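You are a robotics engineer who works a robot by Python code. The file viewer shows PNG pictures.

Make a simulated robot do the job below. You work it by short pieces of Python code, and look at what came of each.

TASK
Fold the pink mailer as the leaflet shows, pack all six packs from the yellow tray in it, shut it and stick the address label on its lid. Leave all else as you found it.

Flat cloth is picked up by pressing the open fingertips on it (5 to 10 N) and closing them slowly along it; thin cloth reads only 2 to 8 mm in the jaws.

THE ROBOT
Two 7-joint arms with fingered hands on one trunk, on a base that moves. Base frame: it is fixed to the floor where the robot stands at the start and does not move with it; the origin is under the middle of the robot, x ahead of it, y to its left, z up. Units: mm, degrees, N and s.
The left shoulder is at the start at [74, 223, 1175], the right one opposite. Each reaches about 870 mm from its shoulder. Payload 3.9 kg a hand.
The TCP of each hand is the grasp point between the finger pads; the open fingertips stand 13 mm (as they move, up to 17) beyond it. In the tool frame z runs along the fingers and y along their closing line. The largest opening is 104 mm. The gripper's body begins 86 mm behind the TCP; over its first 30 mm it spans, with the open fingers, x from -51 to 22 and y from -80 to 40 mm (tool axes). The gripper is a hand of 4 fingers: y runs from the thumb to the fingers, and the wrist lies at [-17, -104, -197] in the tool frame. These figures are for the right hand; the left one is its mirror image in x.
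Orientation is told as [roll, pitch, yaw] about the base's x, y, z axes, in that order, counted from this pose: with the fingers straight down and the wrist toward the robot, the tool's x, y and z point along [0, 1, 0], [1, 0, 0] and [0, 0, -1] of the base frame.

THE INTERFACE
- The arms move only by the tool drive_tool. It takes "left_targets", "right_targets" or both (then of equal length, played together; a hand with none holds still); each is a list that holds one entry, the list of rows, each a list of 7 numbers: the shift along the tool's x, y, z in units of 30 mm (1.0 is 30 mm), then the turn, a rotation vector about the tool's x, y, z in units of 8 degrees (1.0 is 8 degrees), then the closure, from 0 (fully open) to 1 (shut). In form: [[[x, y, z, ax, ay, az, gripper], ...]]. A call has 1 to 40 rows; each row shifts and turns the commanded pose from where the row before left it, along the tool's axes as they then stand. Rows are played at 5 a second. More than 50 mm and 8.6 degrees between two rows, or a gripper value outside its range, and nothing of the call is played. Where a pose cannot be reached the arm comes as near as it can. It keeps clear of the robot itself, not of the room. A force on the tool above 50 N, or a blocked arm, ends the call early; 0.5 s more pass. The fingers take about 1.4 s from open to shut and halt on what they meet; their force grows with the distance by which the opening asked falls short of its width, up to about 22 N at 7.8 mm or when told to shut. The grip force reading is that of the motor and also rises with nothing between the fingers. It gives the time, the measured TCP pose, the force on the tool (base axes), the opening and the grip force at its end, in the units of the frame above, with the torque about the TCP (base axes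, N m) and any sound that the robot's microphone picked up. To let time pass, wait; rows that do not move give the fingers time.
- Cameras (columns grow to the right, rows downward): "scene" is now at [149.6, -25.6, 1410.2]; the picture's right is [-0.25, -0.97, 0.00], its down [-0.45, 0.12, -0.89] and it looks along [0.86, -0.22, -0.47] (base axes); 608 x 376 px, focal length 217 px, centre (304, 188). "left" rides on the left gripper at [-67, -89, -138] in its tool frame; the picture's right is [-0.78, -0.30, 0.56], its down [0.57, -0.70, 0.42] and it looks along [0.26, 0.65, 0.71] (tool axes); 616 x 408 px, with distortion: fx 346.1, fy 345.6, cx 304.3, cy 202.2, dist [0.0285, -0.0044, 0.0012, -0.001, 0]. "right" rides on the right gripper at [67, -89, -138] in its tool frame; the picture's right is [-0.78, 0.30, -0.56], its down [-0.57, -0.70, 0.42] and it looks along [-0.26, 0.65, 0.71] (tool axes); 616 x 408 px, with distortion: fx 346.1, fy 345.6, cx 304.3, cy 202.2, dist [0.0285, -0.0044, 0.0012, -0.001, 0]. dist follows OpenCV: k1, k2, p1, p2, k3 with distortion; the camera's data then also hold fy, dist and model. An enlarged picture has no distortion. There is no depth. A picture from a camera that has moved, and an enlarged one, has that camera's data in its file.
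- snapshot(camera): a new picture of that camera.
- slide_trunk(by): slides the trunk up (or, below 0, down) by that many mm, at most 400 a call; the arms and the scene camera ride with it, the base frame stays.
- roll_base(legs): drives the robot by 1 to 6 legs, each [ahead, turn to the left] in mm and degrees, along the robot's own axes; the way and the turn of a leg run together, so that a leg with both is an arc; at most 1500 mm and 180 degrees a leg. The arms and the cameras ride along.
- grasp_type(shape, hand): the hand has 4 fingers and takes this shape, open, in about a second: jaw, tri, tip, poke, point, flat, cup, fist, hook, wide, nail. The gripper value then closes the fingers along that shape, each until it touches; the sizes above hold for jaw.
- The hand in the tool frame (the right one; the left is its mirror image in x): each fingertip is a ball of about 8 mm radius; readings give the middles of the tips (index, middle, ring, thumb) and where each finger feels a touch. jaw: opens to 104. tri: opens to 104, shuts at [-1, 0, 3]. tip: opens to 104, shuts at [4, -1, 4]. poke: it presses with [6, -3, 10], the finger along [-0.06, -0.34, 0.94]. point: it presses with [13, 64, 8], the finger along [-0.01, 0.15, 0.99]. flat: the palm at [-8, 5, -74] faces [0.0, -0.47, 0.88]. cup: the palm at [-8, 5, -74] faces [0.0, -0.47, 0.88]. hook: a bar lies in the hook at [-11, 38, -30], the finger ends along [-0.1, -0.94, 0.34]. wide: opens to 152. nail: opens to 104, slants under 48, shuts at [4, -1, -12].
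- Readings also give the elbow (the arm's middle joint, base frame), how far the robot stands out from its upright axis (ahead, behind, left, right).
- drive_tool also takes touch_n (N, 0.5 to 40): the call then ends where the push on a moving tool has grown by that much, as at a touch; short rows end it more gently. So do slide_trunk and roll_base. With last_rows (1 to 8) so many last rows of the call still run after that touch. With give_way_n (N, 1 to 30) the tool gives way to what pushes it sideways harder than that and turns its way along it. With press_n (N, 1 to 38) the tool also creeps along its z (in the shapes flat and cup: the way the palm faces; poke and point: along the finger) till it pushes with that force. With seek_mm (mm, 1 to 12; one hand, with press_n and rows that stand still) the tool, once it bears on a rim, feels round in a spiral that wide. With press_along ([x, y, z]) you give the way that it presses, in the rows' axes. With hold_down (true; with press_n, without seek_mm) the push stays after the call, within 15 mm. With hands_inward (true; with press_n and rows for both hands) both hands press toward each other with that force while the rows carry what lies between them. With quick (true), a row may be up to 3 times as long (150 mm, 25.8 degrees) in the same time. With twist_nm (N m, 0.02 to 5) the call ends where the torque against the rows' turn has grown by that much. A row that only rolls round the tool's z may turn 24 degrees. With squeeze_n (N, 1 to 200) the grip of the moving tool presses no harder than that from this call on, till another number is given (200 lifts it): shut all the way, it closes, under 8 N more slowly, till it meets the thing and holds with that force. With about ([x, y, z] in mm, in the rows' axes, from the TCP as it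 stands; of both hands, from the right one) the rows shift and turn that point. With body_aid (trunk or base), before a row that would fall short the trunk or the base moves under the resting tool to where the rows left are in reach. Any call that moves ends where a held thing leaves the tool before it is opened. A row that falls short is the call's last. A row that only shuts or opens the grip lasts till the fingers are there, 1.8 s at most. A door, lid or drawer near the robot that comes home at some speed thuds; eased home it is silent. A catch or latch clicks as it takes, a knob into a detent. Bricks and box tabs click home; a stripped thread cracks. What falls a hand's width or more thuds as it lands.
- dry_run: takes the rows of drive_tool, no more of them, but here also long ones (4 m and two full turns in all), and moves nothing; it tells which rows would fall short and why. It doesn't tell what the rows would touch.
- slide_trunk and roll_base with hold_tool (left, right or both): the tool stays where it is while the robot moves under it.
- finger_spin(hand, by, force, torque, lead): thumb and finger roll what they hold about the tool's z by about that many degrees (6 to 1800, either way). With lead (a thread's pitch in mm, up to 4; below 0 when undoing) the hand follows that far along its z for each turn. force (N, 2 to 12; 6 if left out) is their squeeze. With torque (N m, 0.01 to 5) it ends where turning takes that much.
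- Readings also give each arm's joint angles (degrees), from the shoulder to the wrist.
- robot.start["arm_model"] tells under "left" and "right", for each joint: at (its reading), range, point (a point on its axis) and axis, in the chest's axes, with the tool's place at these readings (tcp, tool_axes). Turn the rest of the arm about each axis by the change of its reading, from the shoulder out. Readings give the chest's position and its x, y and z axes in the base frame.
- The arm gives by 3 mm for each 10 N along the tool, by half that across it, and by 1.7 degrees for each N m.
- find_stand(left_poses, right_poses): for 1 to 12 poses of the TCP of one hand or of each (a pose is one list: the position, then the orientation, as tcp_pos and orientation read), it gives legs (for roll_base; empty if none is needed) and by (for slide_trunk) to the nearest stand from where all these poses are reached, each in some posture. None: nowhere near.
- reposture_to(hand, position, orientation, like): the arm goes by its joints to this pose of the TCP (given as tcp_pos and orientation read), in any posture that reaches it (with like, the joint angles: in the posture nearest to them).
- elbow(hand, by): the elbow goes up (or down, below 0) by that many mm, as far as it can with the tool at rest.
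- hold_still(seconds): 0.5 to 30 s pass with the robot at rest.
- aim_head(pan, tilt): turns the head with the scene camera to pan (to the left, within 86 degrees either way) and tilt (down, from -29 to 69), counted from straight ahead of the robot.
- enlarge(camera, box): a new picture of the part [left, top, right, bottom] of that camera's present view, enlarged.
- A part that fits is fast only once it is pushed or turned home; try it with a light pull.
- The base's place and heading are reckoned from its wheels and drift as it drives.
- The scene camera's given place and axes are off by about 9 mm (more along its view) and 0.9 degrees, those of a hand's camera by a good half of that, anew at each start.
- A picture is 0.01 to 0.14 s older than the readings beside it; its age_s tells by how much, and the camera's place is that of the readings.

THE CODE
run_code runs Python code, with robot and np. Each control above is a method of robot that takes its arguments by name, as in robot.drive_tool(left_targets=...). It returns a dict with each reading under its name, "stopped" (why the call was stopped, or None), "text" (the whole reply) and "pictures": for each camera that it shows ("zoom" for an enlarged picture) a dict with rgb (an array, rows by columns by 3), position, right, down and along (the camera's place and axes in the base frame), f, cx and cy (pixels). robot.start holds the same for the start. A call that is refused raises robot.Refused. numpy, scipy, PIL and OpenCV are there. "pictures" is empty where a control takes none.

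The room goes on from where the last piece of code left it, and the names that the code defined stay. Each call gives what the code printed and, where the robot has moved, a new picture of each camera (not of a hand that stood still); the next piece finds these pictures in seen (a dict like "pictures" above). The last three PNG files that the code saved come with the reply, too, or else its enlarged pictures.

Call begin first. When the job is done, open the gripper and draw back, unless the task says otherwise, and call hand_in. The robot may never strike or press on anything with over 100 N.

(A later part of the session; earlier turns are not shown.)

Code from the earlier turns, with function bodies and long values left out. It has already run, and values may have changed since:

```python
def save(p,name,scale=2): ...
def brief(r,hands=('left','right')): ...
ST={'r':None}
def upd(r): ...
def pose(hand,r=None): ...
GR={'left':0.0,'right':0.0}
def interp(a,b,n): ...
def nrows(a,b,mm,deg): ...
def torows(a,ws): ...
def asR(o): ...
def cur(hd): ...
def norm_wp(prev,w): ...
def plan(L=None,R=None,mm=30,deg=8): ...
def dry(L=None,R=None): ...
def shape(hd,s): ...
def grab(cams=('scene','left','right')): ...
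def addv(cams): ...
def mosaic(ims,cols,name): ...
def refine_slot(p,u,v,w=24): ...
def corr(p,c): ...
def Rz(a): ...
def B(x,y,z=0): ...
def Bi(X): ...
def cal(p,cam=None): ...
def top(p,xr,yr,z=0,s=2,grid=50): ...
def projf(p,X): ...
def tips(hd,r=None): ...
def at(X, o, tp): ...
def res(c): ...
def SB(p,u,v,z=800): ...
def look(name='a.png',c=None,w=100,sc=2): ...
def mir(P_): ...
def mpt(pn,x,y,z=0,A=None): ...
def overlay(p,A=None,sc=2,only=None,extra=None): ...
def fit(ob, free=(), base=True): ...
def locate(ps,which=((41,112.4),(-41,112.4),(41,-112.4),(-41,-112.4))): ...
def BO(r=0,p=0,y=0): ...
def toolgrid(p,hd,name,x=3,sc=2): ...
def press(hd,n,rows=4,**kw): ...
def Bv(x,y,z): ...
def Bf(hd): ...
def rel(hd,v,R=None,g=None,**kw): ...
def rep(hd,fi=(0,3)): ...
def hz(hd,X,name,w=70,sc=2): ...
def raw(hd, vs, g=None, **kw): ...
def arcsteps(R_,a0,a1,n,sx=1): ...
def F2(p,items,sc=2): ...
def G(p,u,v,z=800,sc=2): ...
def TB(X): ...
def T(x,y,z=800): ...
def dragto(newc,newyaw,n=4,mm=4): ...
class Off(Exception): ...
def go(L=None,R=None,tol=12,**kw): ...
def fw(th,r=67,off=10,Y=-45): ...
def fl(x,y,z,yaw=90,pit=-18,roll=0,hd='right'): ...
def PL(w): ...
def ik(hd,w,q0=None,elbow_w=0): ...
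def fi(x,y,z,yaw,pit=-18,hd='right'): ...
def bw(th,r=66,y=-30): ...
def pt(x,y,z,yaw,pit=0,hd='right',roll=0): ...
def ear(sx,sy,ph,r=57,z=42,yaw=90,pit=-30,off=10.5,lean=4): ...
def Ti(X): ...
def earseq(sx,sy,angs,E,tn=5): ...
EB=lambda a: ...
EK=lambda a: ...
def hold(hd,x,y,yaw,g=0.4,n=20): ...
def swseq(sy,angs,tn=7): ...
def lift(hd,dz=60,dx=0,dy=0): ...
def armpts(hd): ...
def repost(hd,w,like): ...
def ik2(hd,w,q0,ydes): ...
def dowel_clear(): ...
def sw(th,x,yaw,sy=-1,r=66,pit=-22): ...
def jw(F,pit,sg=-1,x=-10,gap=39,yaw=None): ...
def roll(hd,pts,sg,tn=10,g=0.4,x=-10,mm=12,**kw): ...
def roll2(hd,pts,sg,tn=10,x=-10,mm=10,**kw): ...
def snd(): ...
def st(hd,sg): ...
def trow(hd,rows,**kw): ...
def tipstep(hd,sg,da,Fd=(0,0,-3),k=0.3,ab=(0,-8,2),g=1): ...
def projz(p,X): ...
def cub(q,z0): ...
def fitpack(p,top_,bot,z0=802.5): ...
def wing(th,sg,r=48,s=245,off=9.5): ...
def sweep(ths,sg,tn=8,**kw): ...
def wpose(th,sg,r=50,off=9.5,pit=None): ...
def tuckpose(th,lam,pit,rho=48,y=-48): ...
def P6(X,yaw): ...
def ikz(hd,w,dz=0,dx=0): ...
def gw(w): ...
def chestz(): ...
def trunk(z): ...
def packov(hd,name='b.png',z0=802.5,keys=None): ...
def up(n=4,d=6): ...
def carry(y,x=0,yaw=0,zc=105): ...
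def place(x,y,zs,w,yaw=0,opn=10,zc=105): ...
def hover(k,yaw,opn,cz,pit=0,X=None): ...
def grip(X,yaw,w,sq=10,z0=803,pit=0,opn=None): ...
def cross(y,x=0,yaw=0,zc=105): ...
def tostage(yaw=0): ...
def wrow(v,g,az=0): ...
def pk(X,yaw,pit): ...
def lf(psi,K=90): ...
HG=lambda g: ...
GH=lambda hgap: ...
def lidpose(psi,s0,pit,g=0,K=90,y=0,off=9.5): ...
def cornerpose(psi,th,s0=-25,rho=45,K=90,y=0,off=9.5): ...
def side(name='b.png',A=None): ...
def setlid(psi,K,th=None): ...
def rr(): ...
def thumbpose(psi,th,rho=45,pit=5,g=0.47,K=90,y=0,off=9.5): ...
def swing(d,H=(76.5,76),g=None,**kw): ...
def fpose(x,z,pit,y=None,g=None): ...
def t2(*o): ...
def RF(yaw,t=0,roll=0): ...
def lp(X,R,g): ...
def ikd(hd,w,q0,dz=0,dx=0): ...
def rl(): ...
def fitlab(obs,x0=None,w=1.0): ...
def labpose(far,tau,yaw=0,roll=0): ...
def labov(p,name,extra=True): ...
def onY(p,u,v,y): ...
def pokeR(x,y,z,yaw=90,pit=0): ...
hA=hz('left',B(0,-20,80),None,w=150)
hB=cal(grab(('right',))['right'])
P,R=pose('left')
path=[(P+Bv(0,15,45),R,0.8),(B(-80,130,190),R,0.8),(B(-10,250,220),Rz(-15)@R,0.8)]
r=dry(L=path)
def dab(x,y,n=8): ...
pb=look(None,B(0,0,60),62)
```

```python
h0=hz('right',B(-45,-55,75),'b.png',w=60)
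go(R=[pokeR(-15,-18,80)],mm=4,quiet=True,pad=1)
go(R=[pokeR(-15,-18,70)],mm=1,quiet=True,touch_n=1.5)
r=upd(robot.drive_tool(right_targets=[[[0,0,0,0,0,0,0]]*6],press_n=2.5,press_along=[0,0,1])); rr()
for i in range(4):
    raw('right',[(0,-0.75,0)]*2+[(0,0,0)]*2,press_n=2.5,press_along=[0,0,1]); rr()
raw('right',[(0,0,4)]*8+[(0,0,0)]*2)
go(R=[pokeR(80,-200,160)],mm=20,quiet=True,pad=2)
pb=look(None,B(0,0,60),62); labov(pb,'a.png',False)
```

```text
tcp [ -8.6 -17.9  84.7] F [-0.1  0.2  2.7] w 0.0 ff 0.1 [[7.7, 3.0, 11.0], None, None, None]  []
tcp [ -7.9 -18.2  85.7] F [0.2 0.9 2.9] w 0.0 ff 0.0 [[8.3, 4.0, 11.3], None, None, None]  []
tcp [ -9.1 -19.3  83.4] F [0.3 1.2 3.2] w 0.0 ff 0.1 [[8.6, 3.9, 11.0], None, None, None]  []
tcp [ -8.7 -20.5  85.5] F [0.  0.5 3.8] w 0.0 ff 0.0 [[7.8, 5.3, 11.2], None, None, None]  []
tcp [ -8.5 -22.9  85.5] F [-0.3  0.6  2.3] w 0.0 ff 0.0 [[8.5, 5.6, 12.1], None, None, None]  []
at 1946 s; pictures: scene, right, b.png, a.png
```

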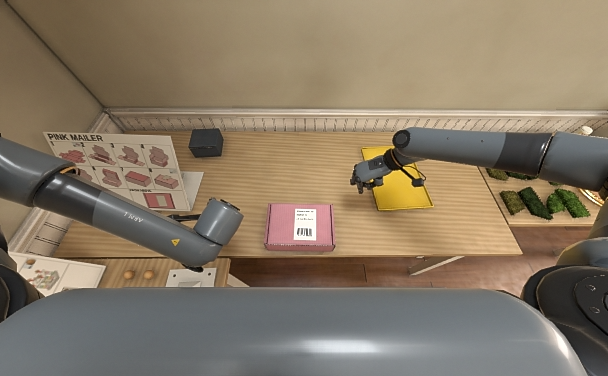

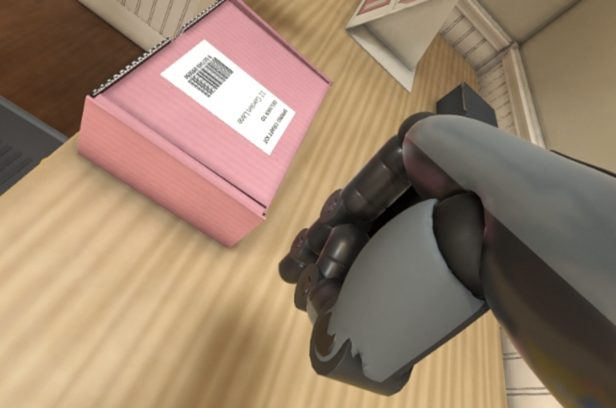

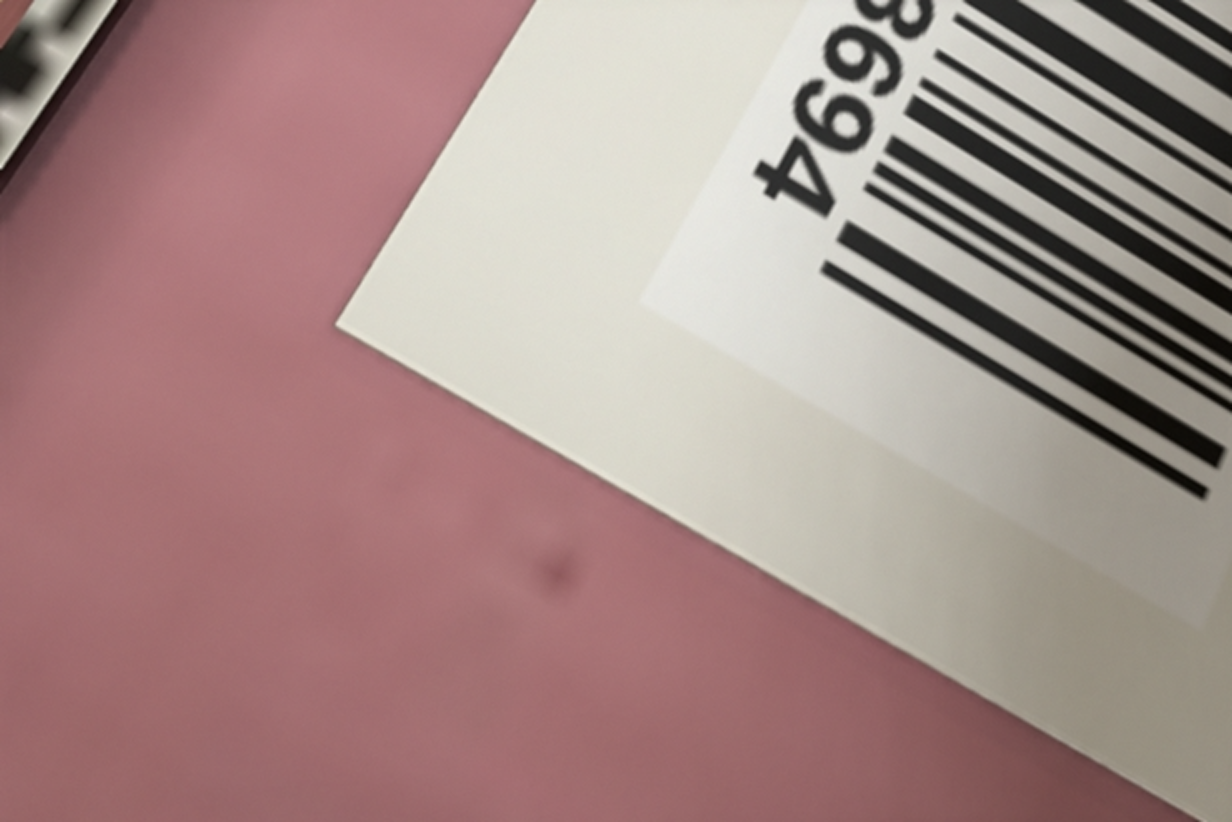

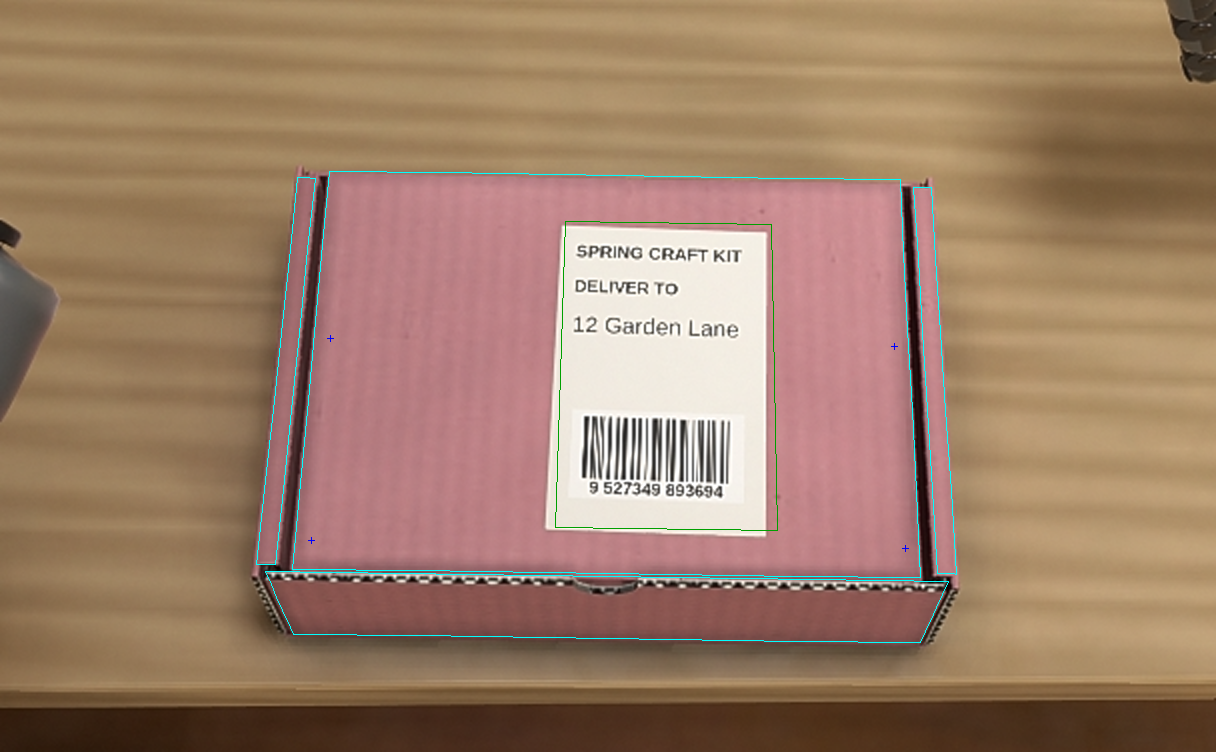

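```python
go(R=[pokeR(-10,-100,130),pokeR(-5,-18,100)],mm=15,quiet=True,pad=1)
go(R=[pokeR(-5,-18,82)],mm=4,quiet=True,pad=1)
go(R=[pokeR(-5,-18,70)],mm=1,quiet=True,touch_n=1.5)
r=upd(robot.drive_tool(right_targets=[[[0,0,0,0,0,0,0]]*6],press_n=4,press_along=[0,0,1])); rr()
for i in range(4):
    raw('right',[(0.7,0,0)]*2+[(0,0,0)]*2,press_n=4,press_along=[0,0,1]); rr()
raw('right',[(0,0,4)]*8+[(0,0,0)]*2)
go(R=[pokeR(80,-200,160)],mm=20,quiet=True,pad=2)
pb=look(None,B(0,0,60),62); labov(pb,'a.png',False)
hB=hz('right',B(0,-20,70),'b.png',w=150)
```

```text
tcp [  0.2 -15.9  85.5] F [-0.1  1.   3.4] w 0.0 ff 0.1 [[6.4, 1.8, 10.3], None, None, None]  []
tcp [  1.2 -16.8  84.5] F [-0.8  0.4  3.5] w 0.0 ff 0.0 [[8.1, 2.4, 10.6], None, None, None]  []
tcp [  4.2 -16.7  82.4] F [-0.7  0.1  1.5] w 0.0 ff 0.0 None  []
tcp [  4.8 -18.   84.7] F [-0.2 -1.9  5.4] w 0.0 ff 0.1 [[7.5, 3.6, 11.8], None, None, None]  []
tcp [  4.6 -17.5  84.7] F [-0.3 -1.4  3.6] w 0.0 ff 0.0 [[6.6, 4.3, 11.1], None, None, None]  []
at 1965 s; pictures: scene, a.png, b.png
```

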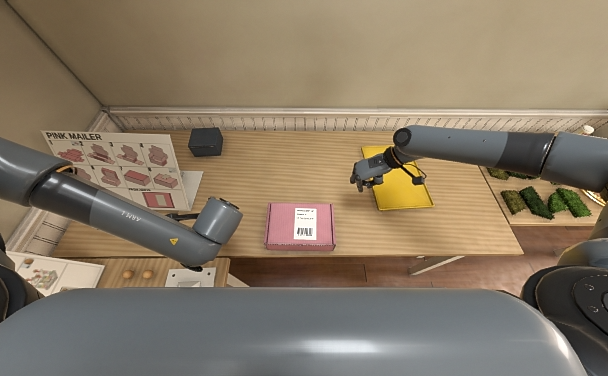

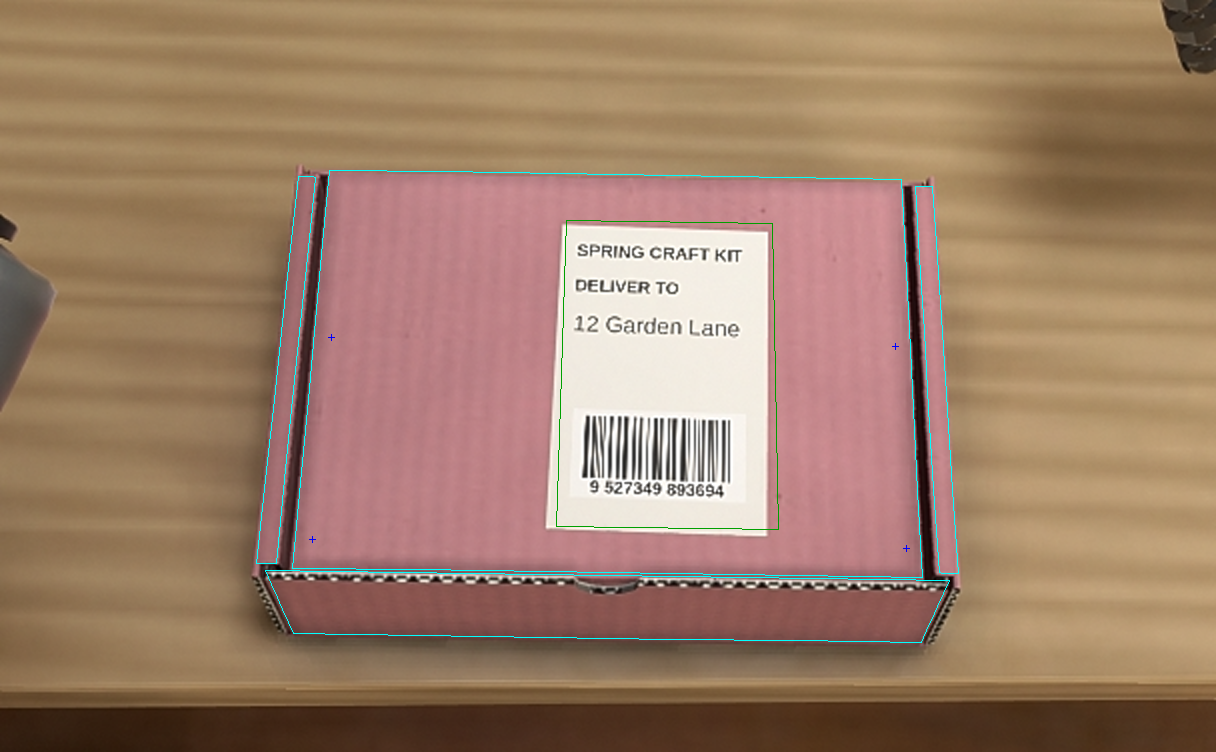

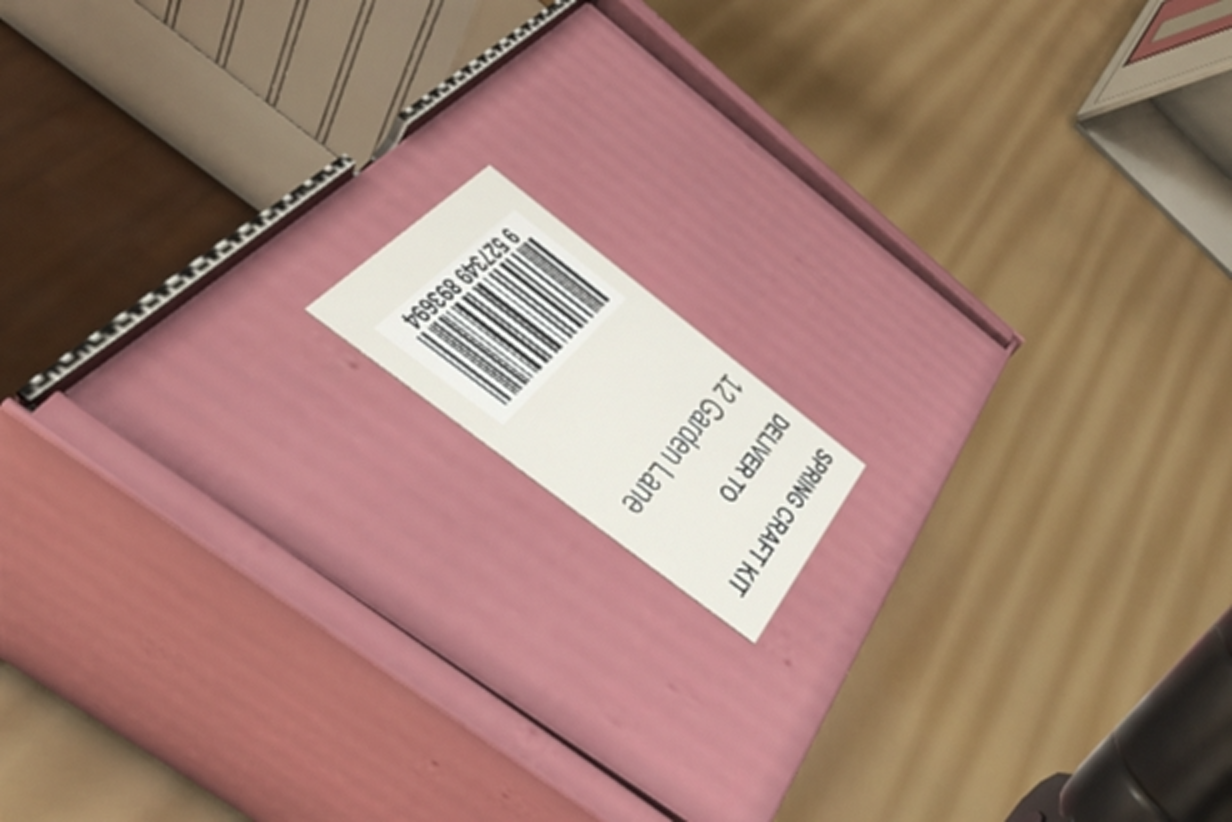

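```python
go(R=[(pose('right')[0]+[0,0,20],pose('right')[1],0)],quiet=True)
shape('right','jaw')
RJ=BO(0,0,90)
go(R=[(B(60,-160,170),RJ,0.62),(B(-8,-18,125),RJ,0.62),(B(-8,-18,96),RJ,0.62)],mm=14,quiet=True,pad=4)
print([np.round(Bi(t),1) for t in tips('right')])
go(R=[(B(-8,-18,80),RJ,0.62)],mm=1.2,quiet=True,touch_n=2); rr()
press('right',12,rows=12); rr()
press('right',4,rows=8); rr()
for i in range(3):
    raw('right',[(0.7,0,0)]*2+[(0,0,0)]*2,press_n=4); rr()
pb=look(None,B(0,0,60),62); labov(pb,'a.png',False)
```

```text
[array([-17.7,   9.1,  92.4]), array([ 1.1,  9.9, 92.7]), array([22.6, 11. , 95.6]), array([ -8.9, -45.8,  93.3])]
tcp [ -8.8 -18.   86.9] F [-0.9 -0.1  0.3] w 40.4 ff 0.0 None stopped in row 10 (right hand): the force on the t []
R [951.9 151.2 889.5] [-0.5  0.  82.7] F [-0.4 -1.2 11. ] w 40.4 ff 0.0 elb [ 815.5 -199.6 1295.3]
  > right_touch: [-, [-16.1, 25.8, 11.7], -, [3.4, -33.3, 12.4]]
tcp [ -7.7 -16.4  87.5] F [-0.  -1.4 11.6] w 40.4 ff 0.0 [None, [-16.1, 25.8, 11.7], None, [3.4, -33.3, 12.4]]  []
R [951.8 150.9 889.8] [-0.4 -0.2 82.9] F [0.7 0.  3.3] w 39.9 ff 0.1 elb [ 814.  -202.2 1294.4]
  > right_touch: [-, [-16.2, 26.8, 12.5], -, -]
tcp [ -7.8 -16.7  87.8] F [ 0.5 -0.7  4.9] w 39.9 ff 0.1 [None, [-16.2, 26.8, 12.5], None, None]  []
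tcp [ -7.3 -16.3  87.8] F [-1.8  0.2  3.8] w 39.7 ff 0.1 [None, [-15.7, 26.3, 13.2], None, None]  []
tcp [ -6.1 -16.4  86.7] F [-1.6  0.5  4.3] w 39.5 ff 0.0 [None, [-15.6, 24.9, 12.9], None, [4.7, -31.8, 12.9]]  []
tcp [ -4.7 -17.   86.5] F [-1.3  0.5  4.5] w 38.6 ff 0.0 [None, [-15.5, 26.6, 12.7], None, [5.6, -31.6, 12.8]]  []
at 1982 s; pictures: scene, right, a.png
```

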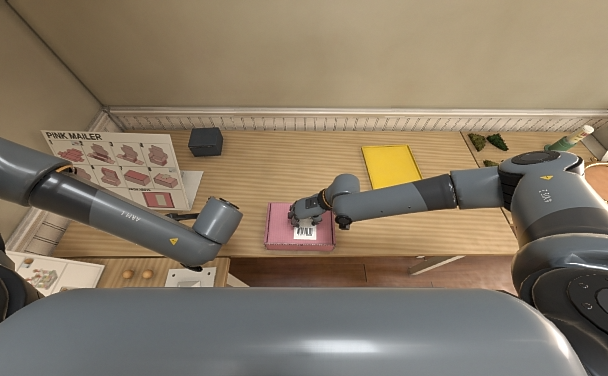

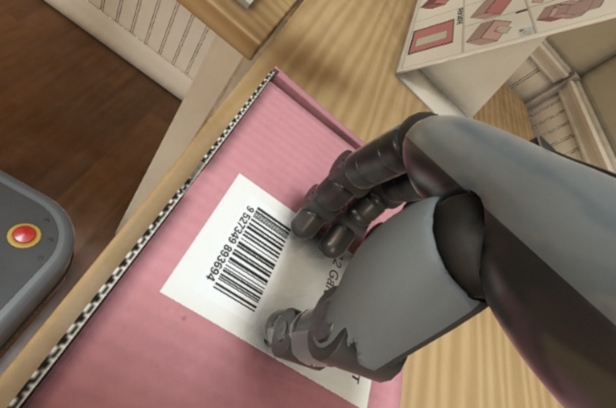

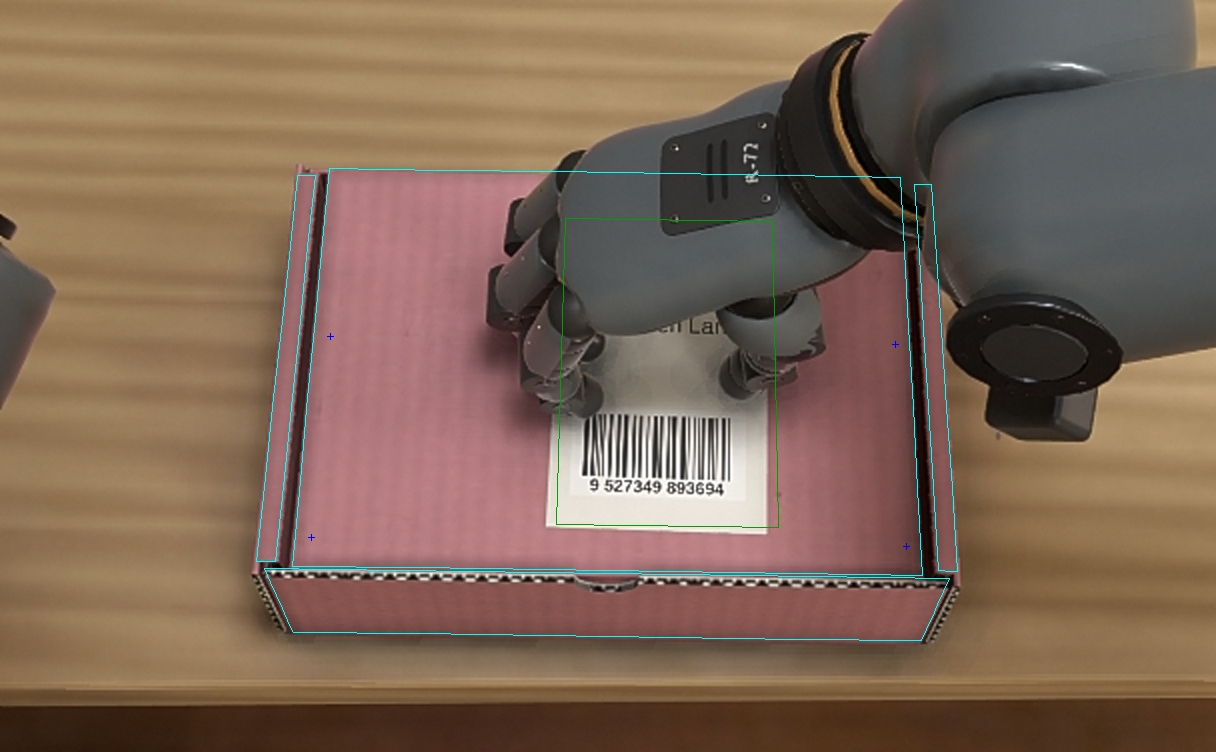

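```python
raw('right',[(0,0,6)]*10+[(0,0,0)]*2)
shape('right','point'); trow('right',[[0,0,0,0,0,0,0]]*4)
print(ST['r']['right_fingertips'])
go(R=[pokeR(-5,-18,110,90,-8),pokeR(-5,-18,84,90,-8)],mm=8,quiet=True,pad=2,touch_n=3); rr()
go(R=[pokeR(-5,-18,68,90,-8)],mm=1.2,quiet=True,touch_n=1.5); rr()
press('right',4,rows=8,press_along=[0,-0.14,0.99]); rr()
for i in range(4):
    raw('right',[(0.6,0,0)]*2+[(0,0,0)]*2,press_n=4,press_along=[0,-0.14,0.99]); rr()
pb=look(None,B(0,0,60),62); labov(pb,'a.png',False)
```

```text
[[13.1, 63.1, 0.3], [-11.1, -7.1, -55.7], [-30.4, -10.6, -61.2], [19.0, 29.3, -25.9]]
tcp [  7.6 -80.2  83.8] F [ 0.1  0.3 -0.1] w 96.1 ff 0.0 None  []
tcp [  7.2 -81.3  71.9] F [0.8 0.1 2.2] w 0.0 ff 0.2 [[12.3, 61.6, 6.1], None, None, None] stopped in row 13 (right hand): the force on the t []
R [959.6  86.  871.1] [ 0.  -8.4 83.1] F [-0.5 -1.9  4.2] w 0.0 ff 0.1 elb [ 780.8 -229.8 1293.7]
  > right_touch: [[13.7, 62.0, 3.9], -, -, -]
tcp [  7.9 -80.2  69.1] F [-0.1 -0.3  2.9] w 0.0 ff 0.1 [[13.7, 62.0, 3.9], None, None, None]  []
tcp [  8.2 -80.1  69.1] F [-0.7 -0.2  4.3] w 95.8 ff 0.1 [[12.7, 62.1, 4.7], None, None, None]  []
tcp [  8.1 -79.   70.9] F [-1.1 -0.   3.8] w 95.8 ff 0.0 [[13.0, 61.6, 4.8], None, None, None]  []
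tcp [  9.  -80.6  69.4] F [-1.4 -0.4  4. ] w 0.0 ff 0.2 [[12.8, 62.0, 4.8], None, None, None]  []
tcp [ 10.6 -80.2  68.3] F [-1.4  0.2  3.6] w 95.8 ff 0.1 [[13.0, 61.8, 5.4], None, None, None]  []
at 2001 s; pictures: scene, right, a.png
```

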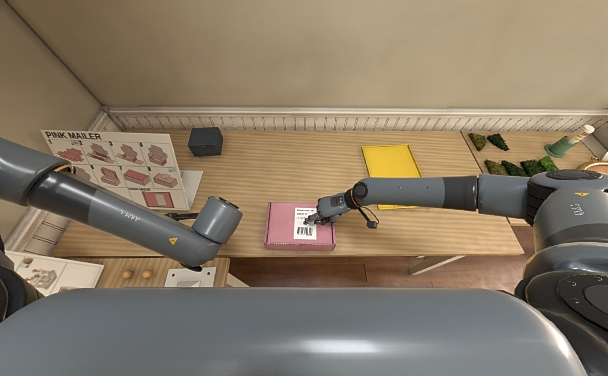

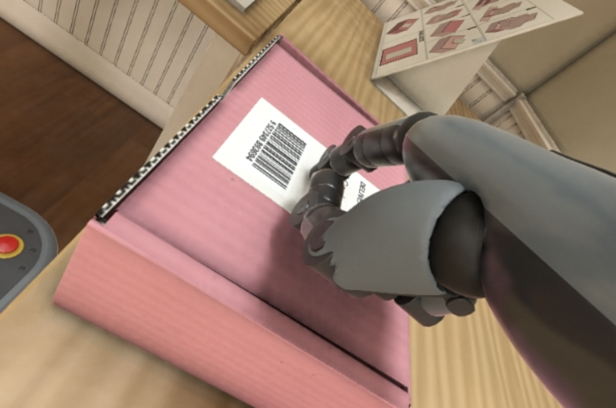

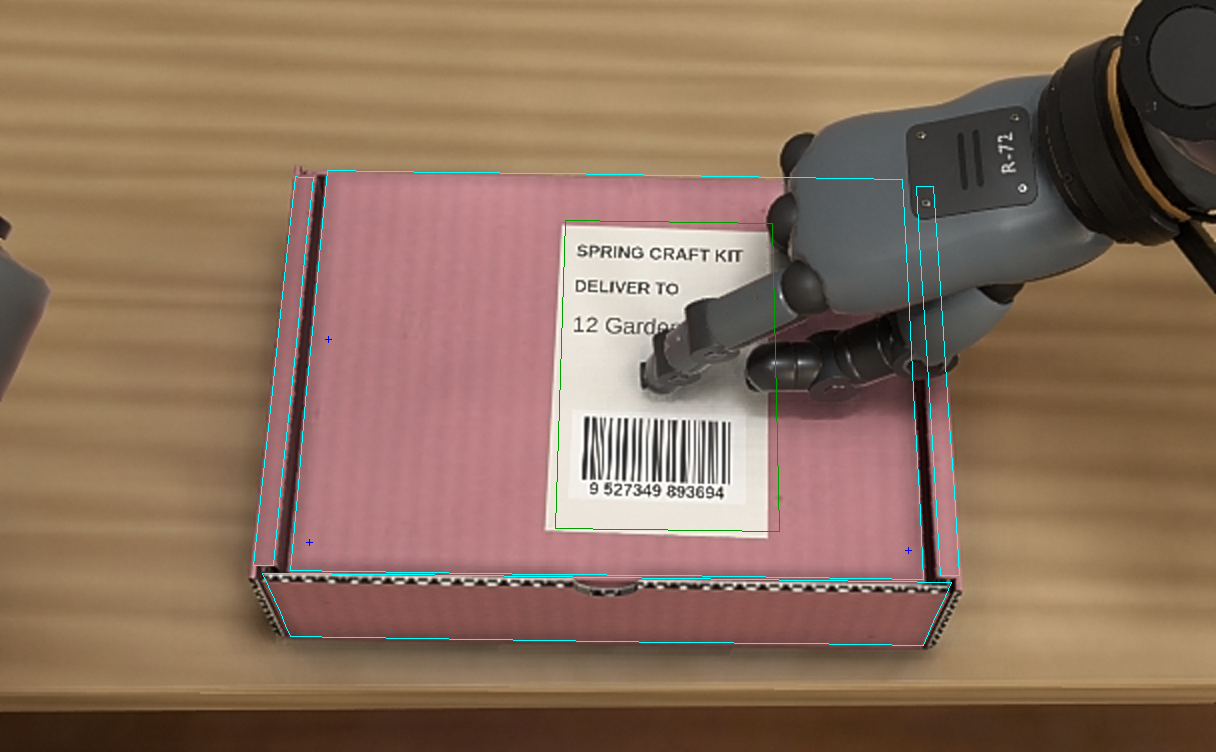

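```python
for i in range(3):
    raw('right',[(0.7,0,0)]*3+[(0,0,0)]*2,press_n=4,press_along=[0,-0.14,0.99]); rr()
pb=look(None,B(0,0,60),62); labov(pb,'a.png',False)
```

```text
tcp [ 12.9 -80.4  71.1] F [-2.1 -0.5  5.3] w 0.0 ff 0.1 [[13.7, 62.2, 6.3], None, None, None]  []
tcp [ 16.  -80.3  70.7] F [-1.7  0.2  3.6] w 96.1 ff 0.1 [[11.2, 60.3, 5.7], None, None, None]  []
tcp [ 16.9 -80.3  70.5] F [-1.9 -0.9  4.3] w 0.0 ff 0.0 [[13.3, 61.7, 6.3], None, None, None]  []
at 2005 s; pictures: scene, right, a.png
```

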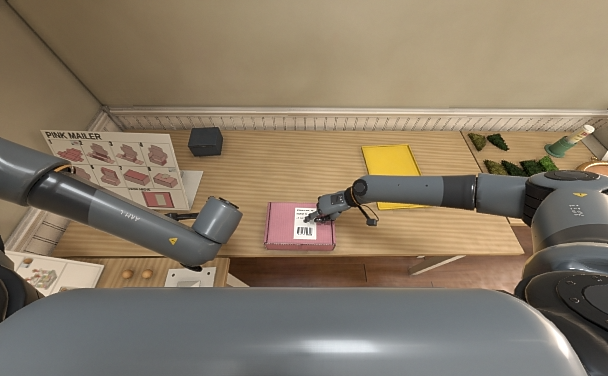

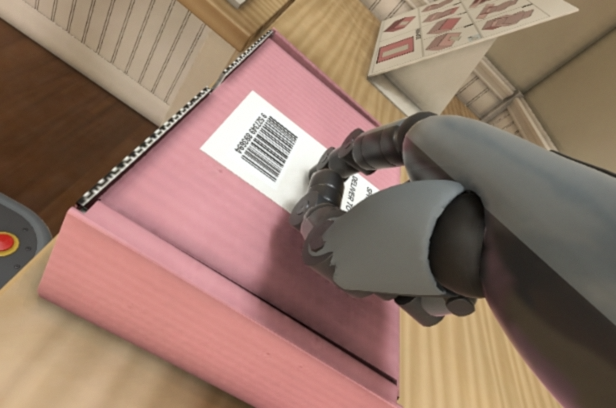

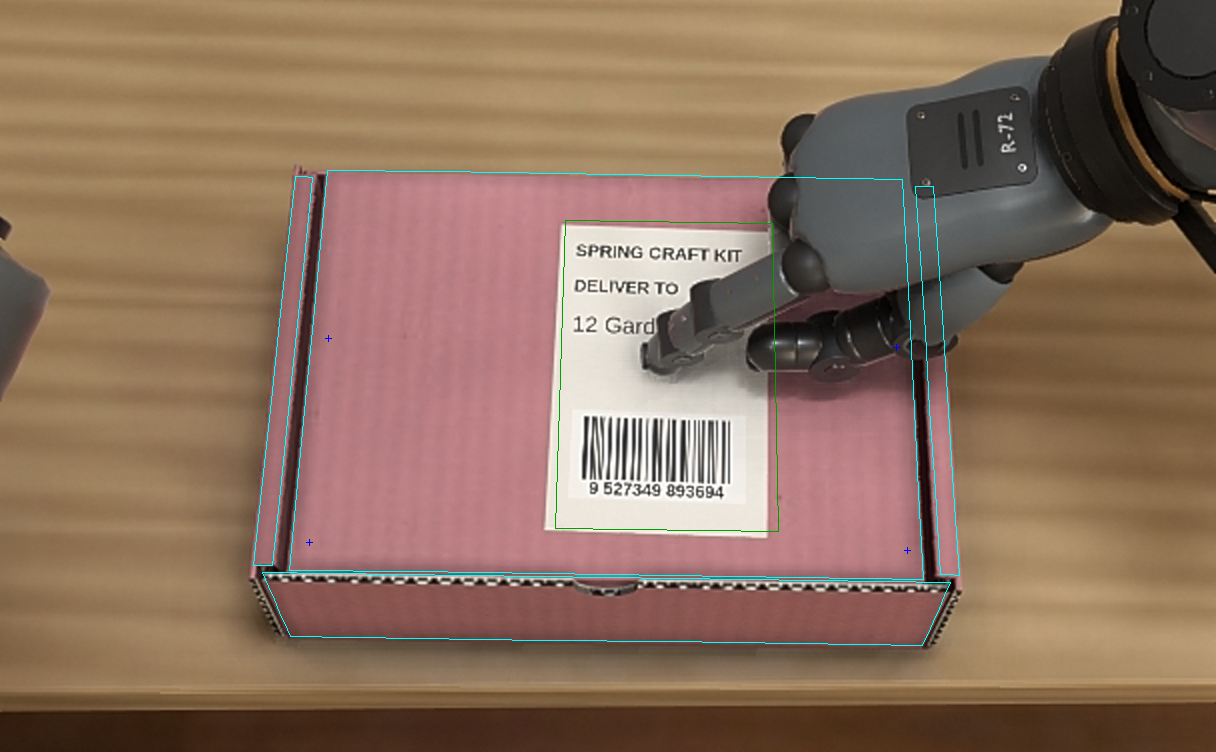

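```python
raw('right',[(0,0,5)]*6+[(0,0,12)]*4+[(0,0,0)]*2)
P,R=pose('right')
go(R=[(B(60,-260,190),BO(0,0,90),0)],mm=20,quiet=True,pad=2)
shape('right','jaw'); trow('right',[[0,0,0,0,0,0,0]]*4,squeeze_n=200)
P,R=pose('left')
path=[(P+Bv(0,0,50),R,0.0)]
r=dry(L=path)
if 'short' not in r['text']: go(L=path,mm=10,quiet=True,pad=4)
shape('left','jaw')
upd(robot.hold_still(seconds=10)); brief(ST['r']); print(dowel_clear())
pb=look('a.png',B(0,0,60),62)
hB=hz('right',B(0,-20,60),'b.png',w=150)
z=robot.enlarge(camera='scene',box=[0,110,260,290])['pictures']['zoom']; save(z,'c.png',2)
```

```text
every row is in reach
left fingertips at the last pose, as now bent (base frame): [[976.0, 426.0, 1057.0], [981.0, 408.0, 1054.0], [946.0, 371.0, 1095.0], [992.0, 415.0, 1090.0]]
L [ 982.6  417.3 1073.2] [-24.6  64.5 171.5] F [-0.6  0.6  0. ] w 95.7 ff 0.0 elb [ 601.5  538.8 1130.7]
R [987.5 -96.5 992.6] [ 0.1 -0.3 83. ] F [ 0.3 -0.1  0.7] w 96.2 ff 0.1 elb [ 716.8 -281.2 1394.7]
[206, 189, 228, 219]
at 2029 s; pictures: scene, right, left, a.png, b.png, c.png
```

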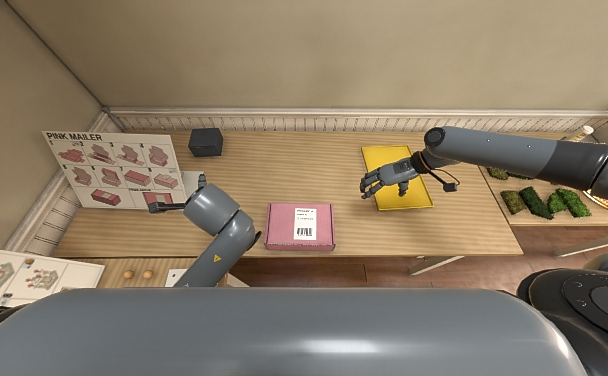

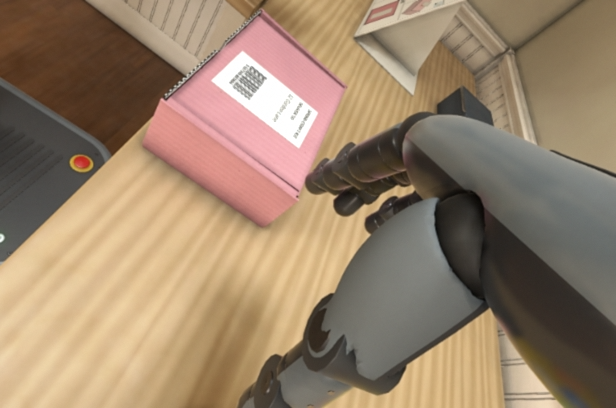

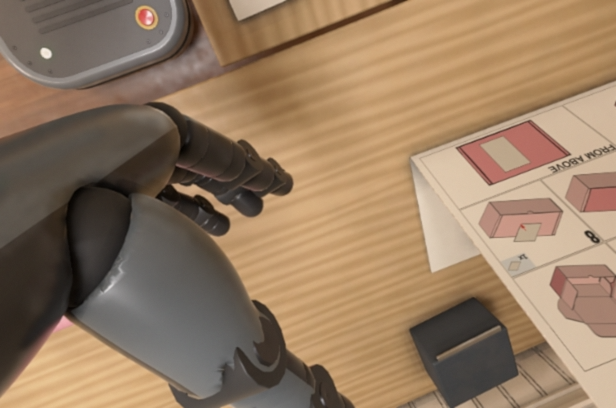

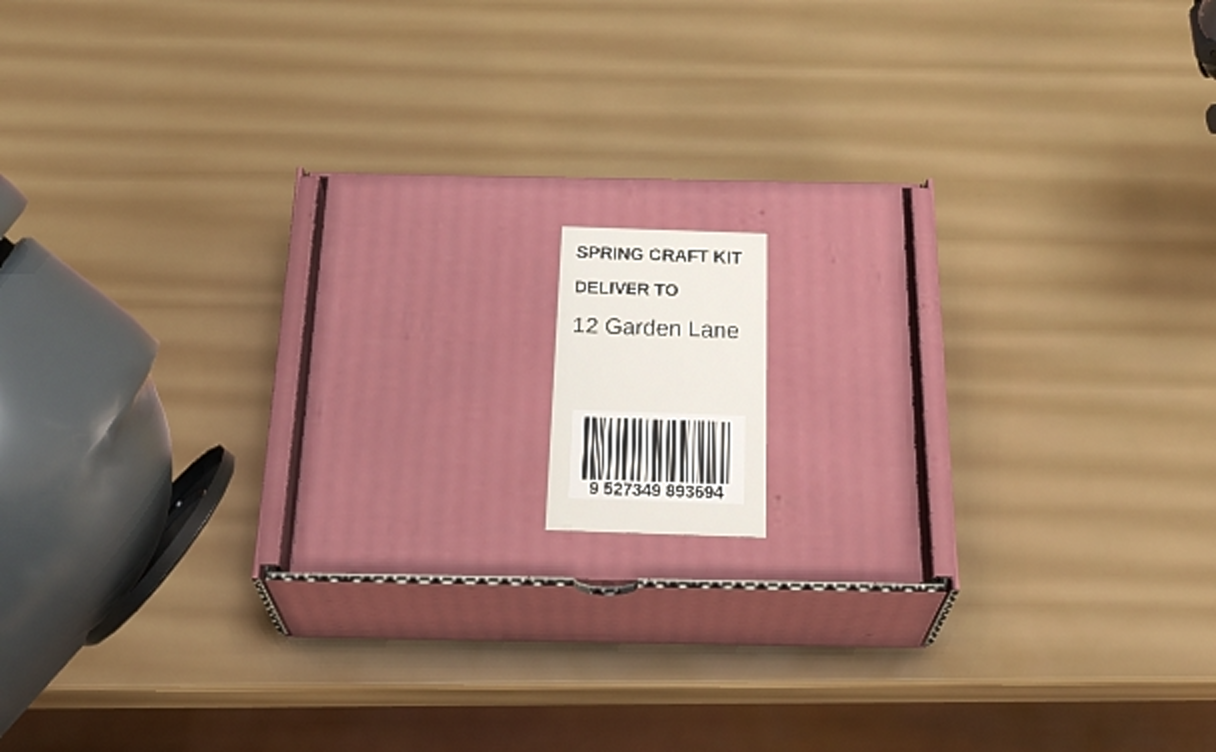

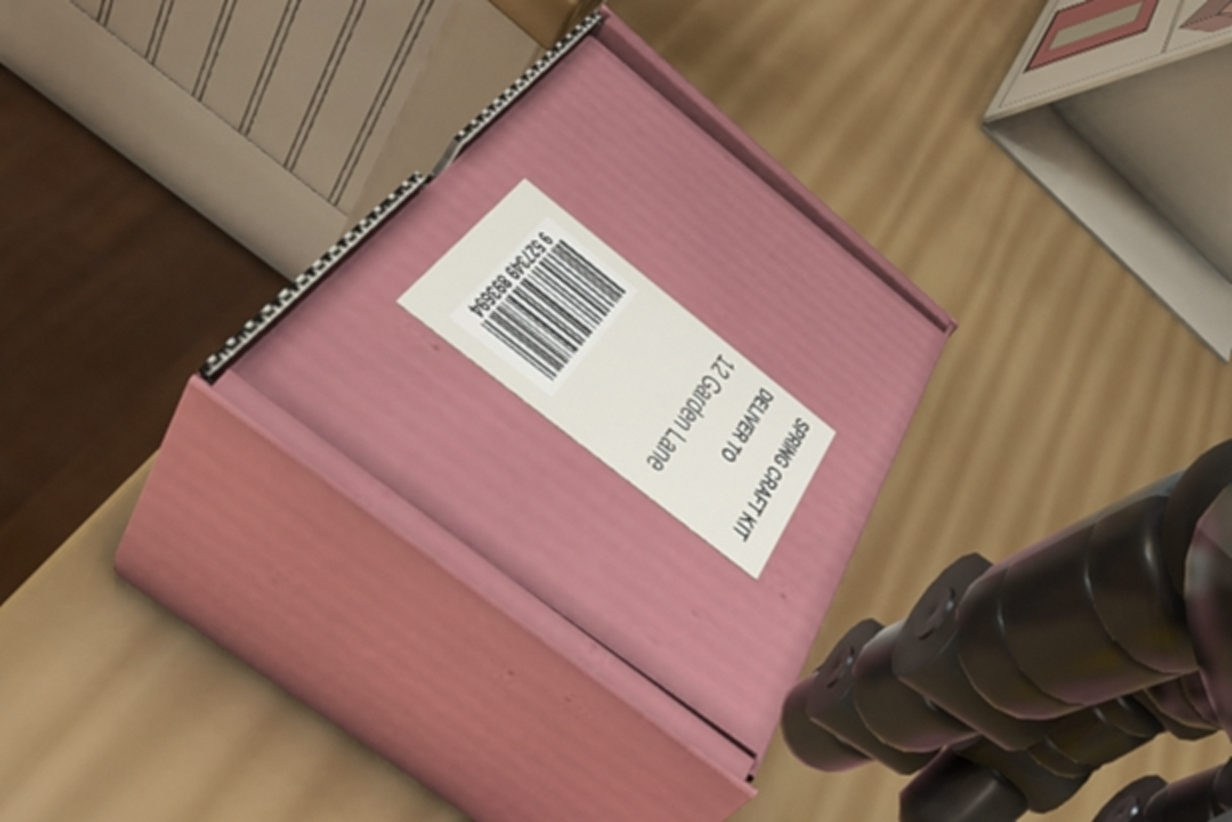

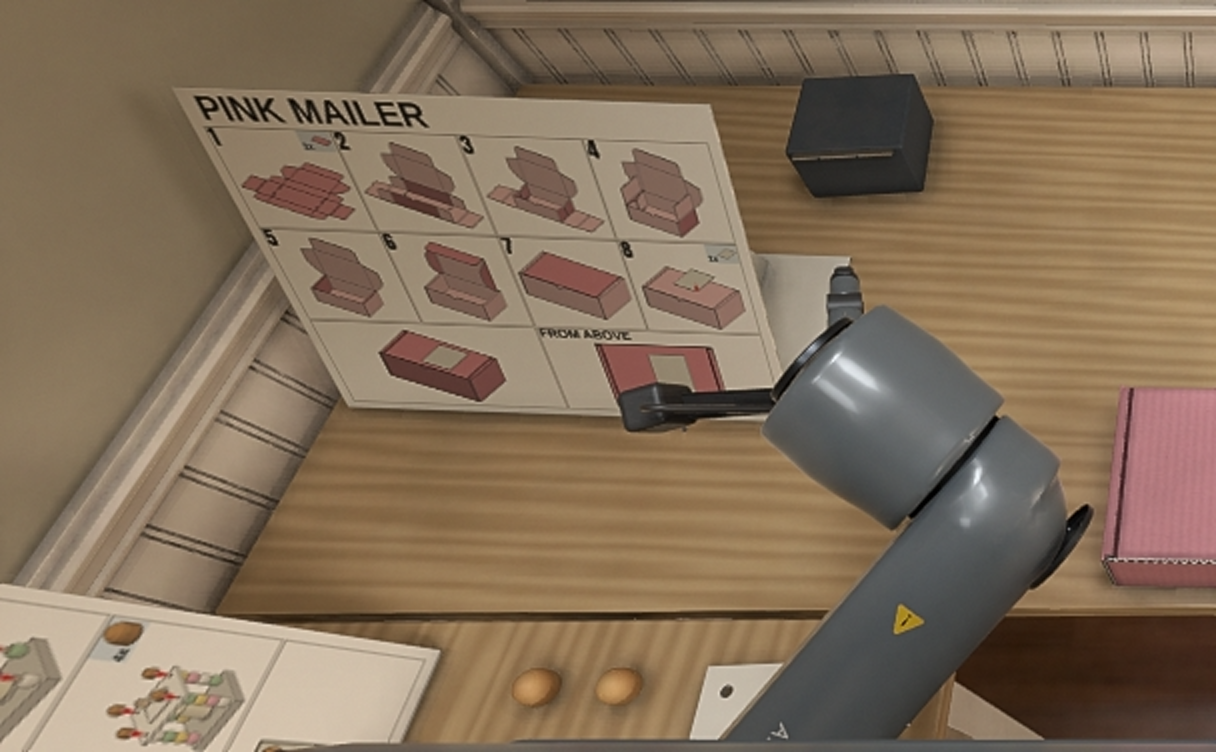

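```python
r=upd(robot.aim_head(pan=62,tilt=50)); save(grab(('scene',))['scene'],'a.png',2)
r=upd(robot.aim_head(pan=-45,tilt=45)); save(grab(('scene',))['scene'],'b.png',2)
r=upd(robot.aim_head(pan=0,tilt=55)); 
save(robot.start['pictures']['scene'],'c.png',2); brief(ST['r'])
```

```text
L [ 982.6  417.3 1073.2] [-24.6  64.5 171.5] F [-0.3  0.   0.4] w 95.7 ff 0.0 elb [ 601.5  538.8 1130.7]
R [987.5 -96.5 992.6] [ 0.1 -0.3 83. ] F [ 0.8 -0.6  0.1] w 96.2 ff 0.1 elb [ 716.8 -281.2 1394.7]
at 2038 s; pictures: scene, a.png, b.png, c.png
```

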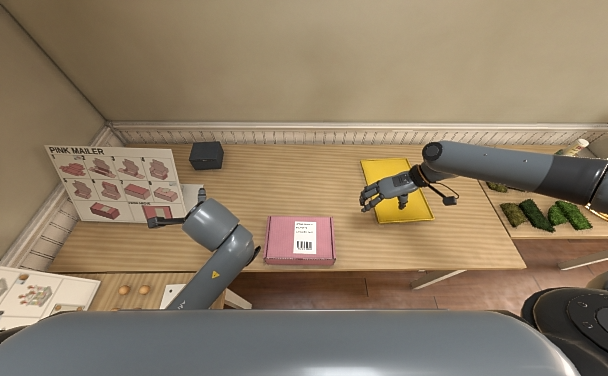

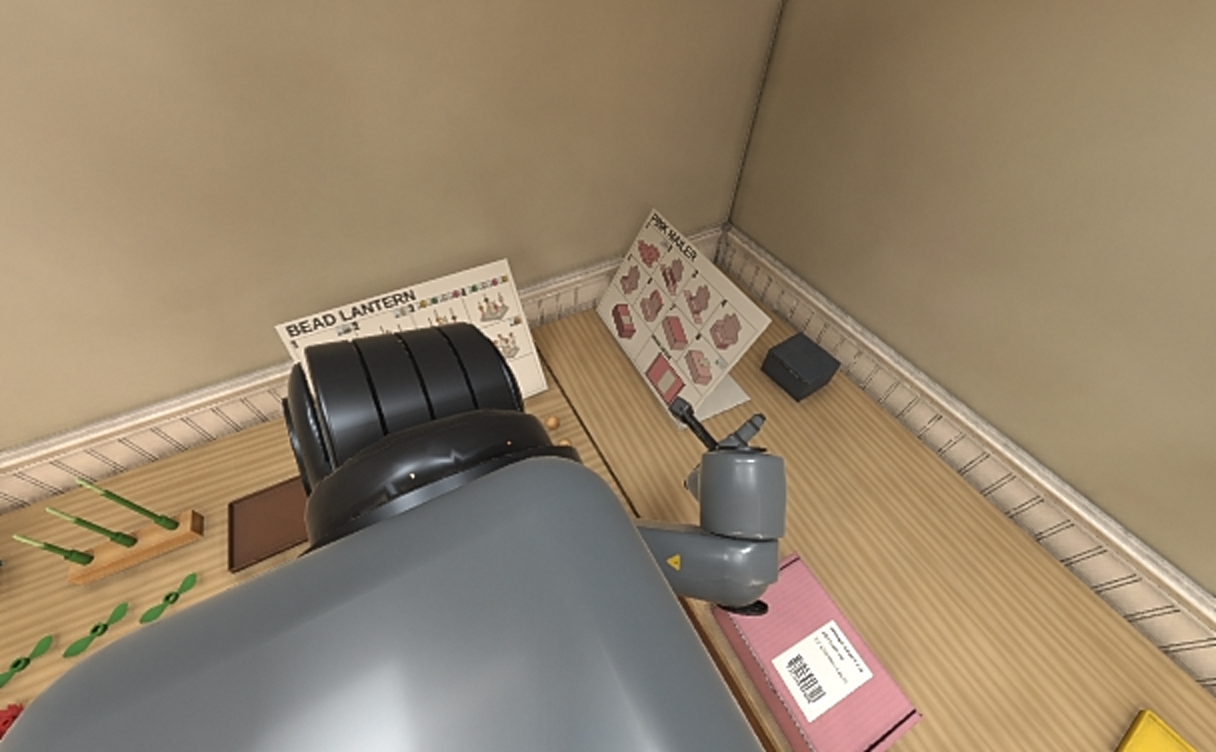

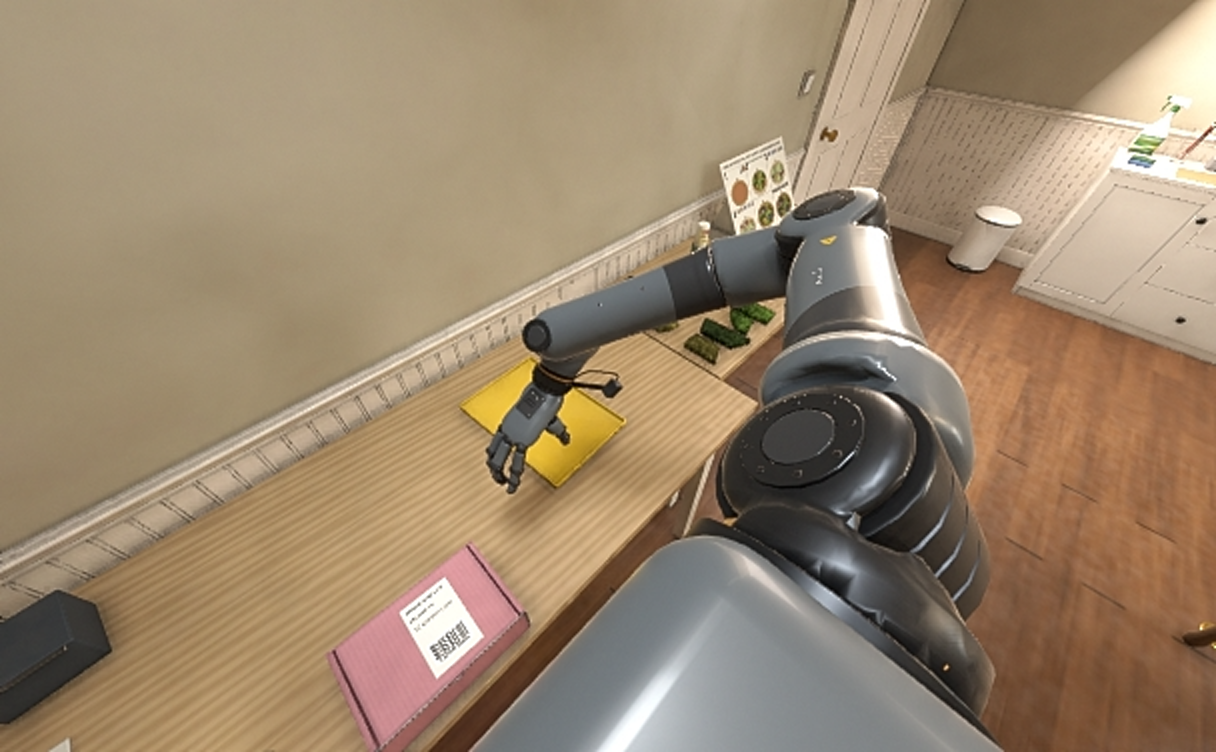

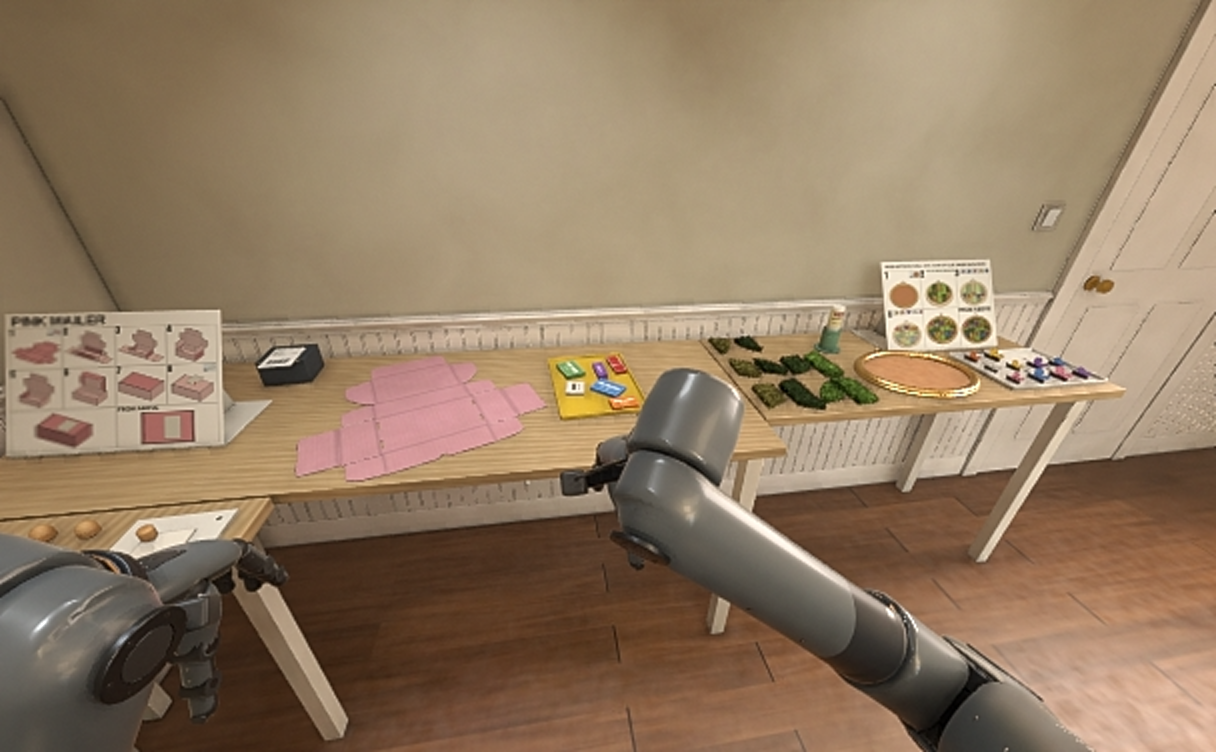

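Request:
hand_in()

```text
Handed in.
```

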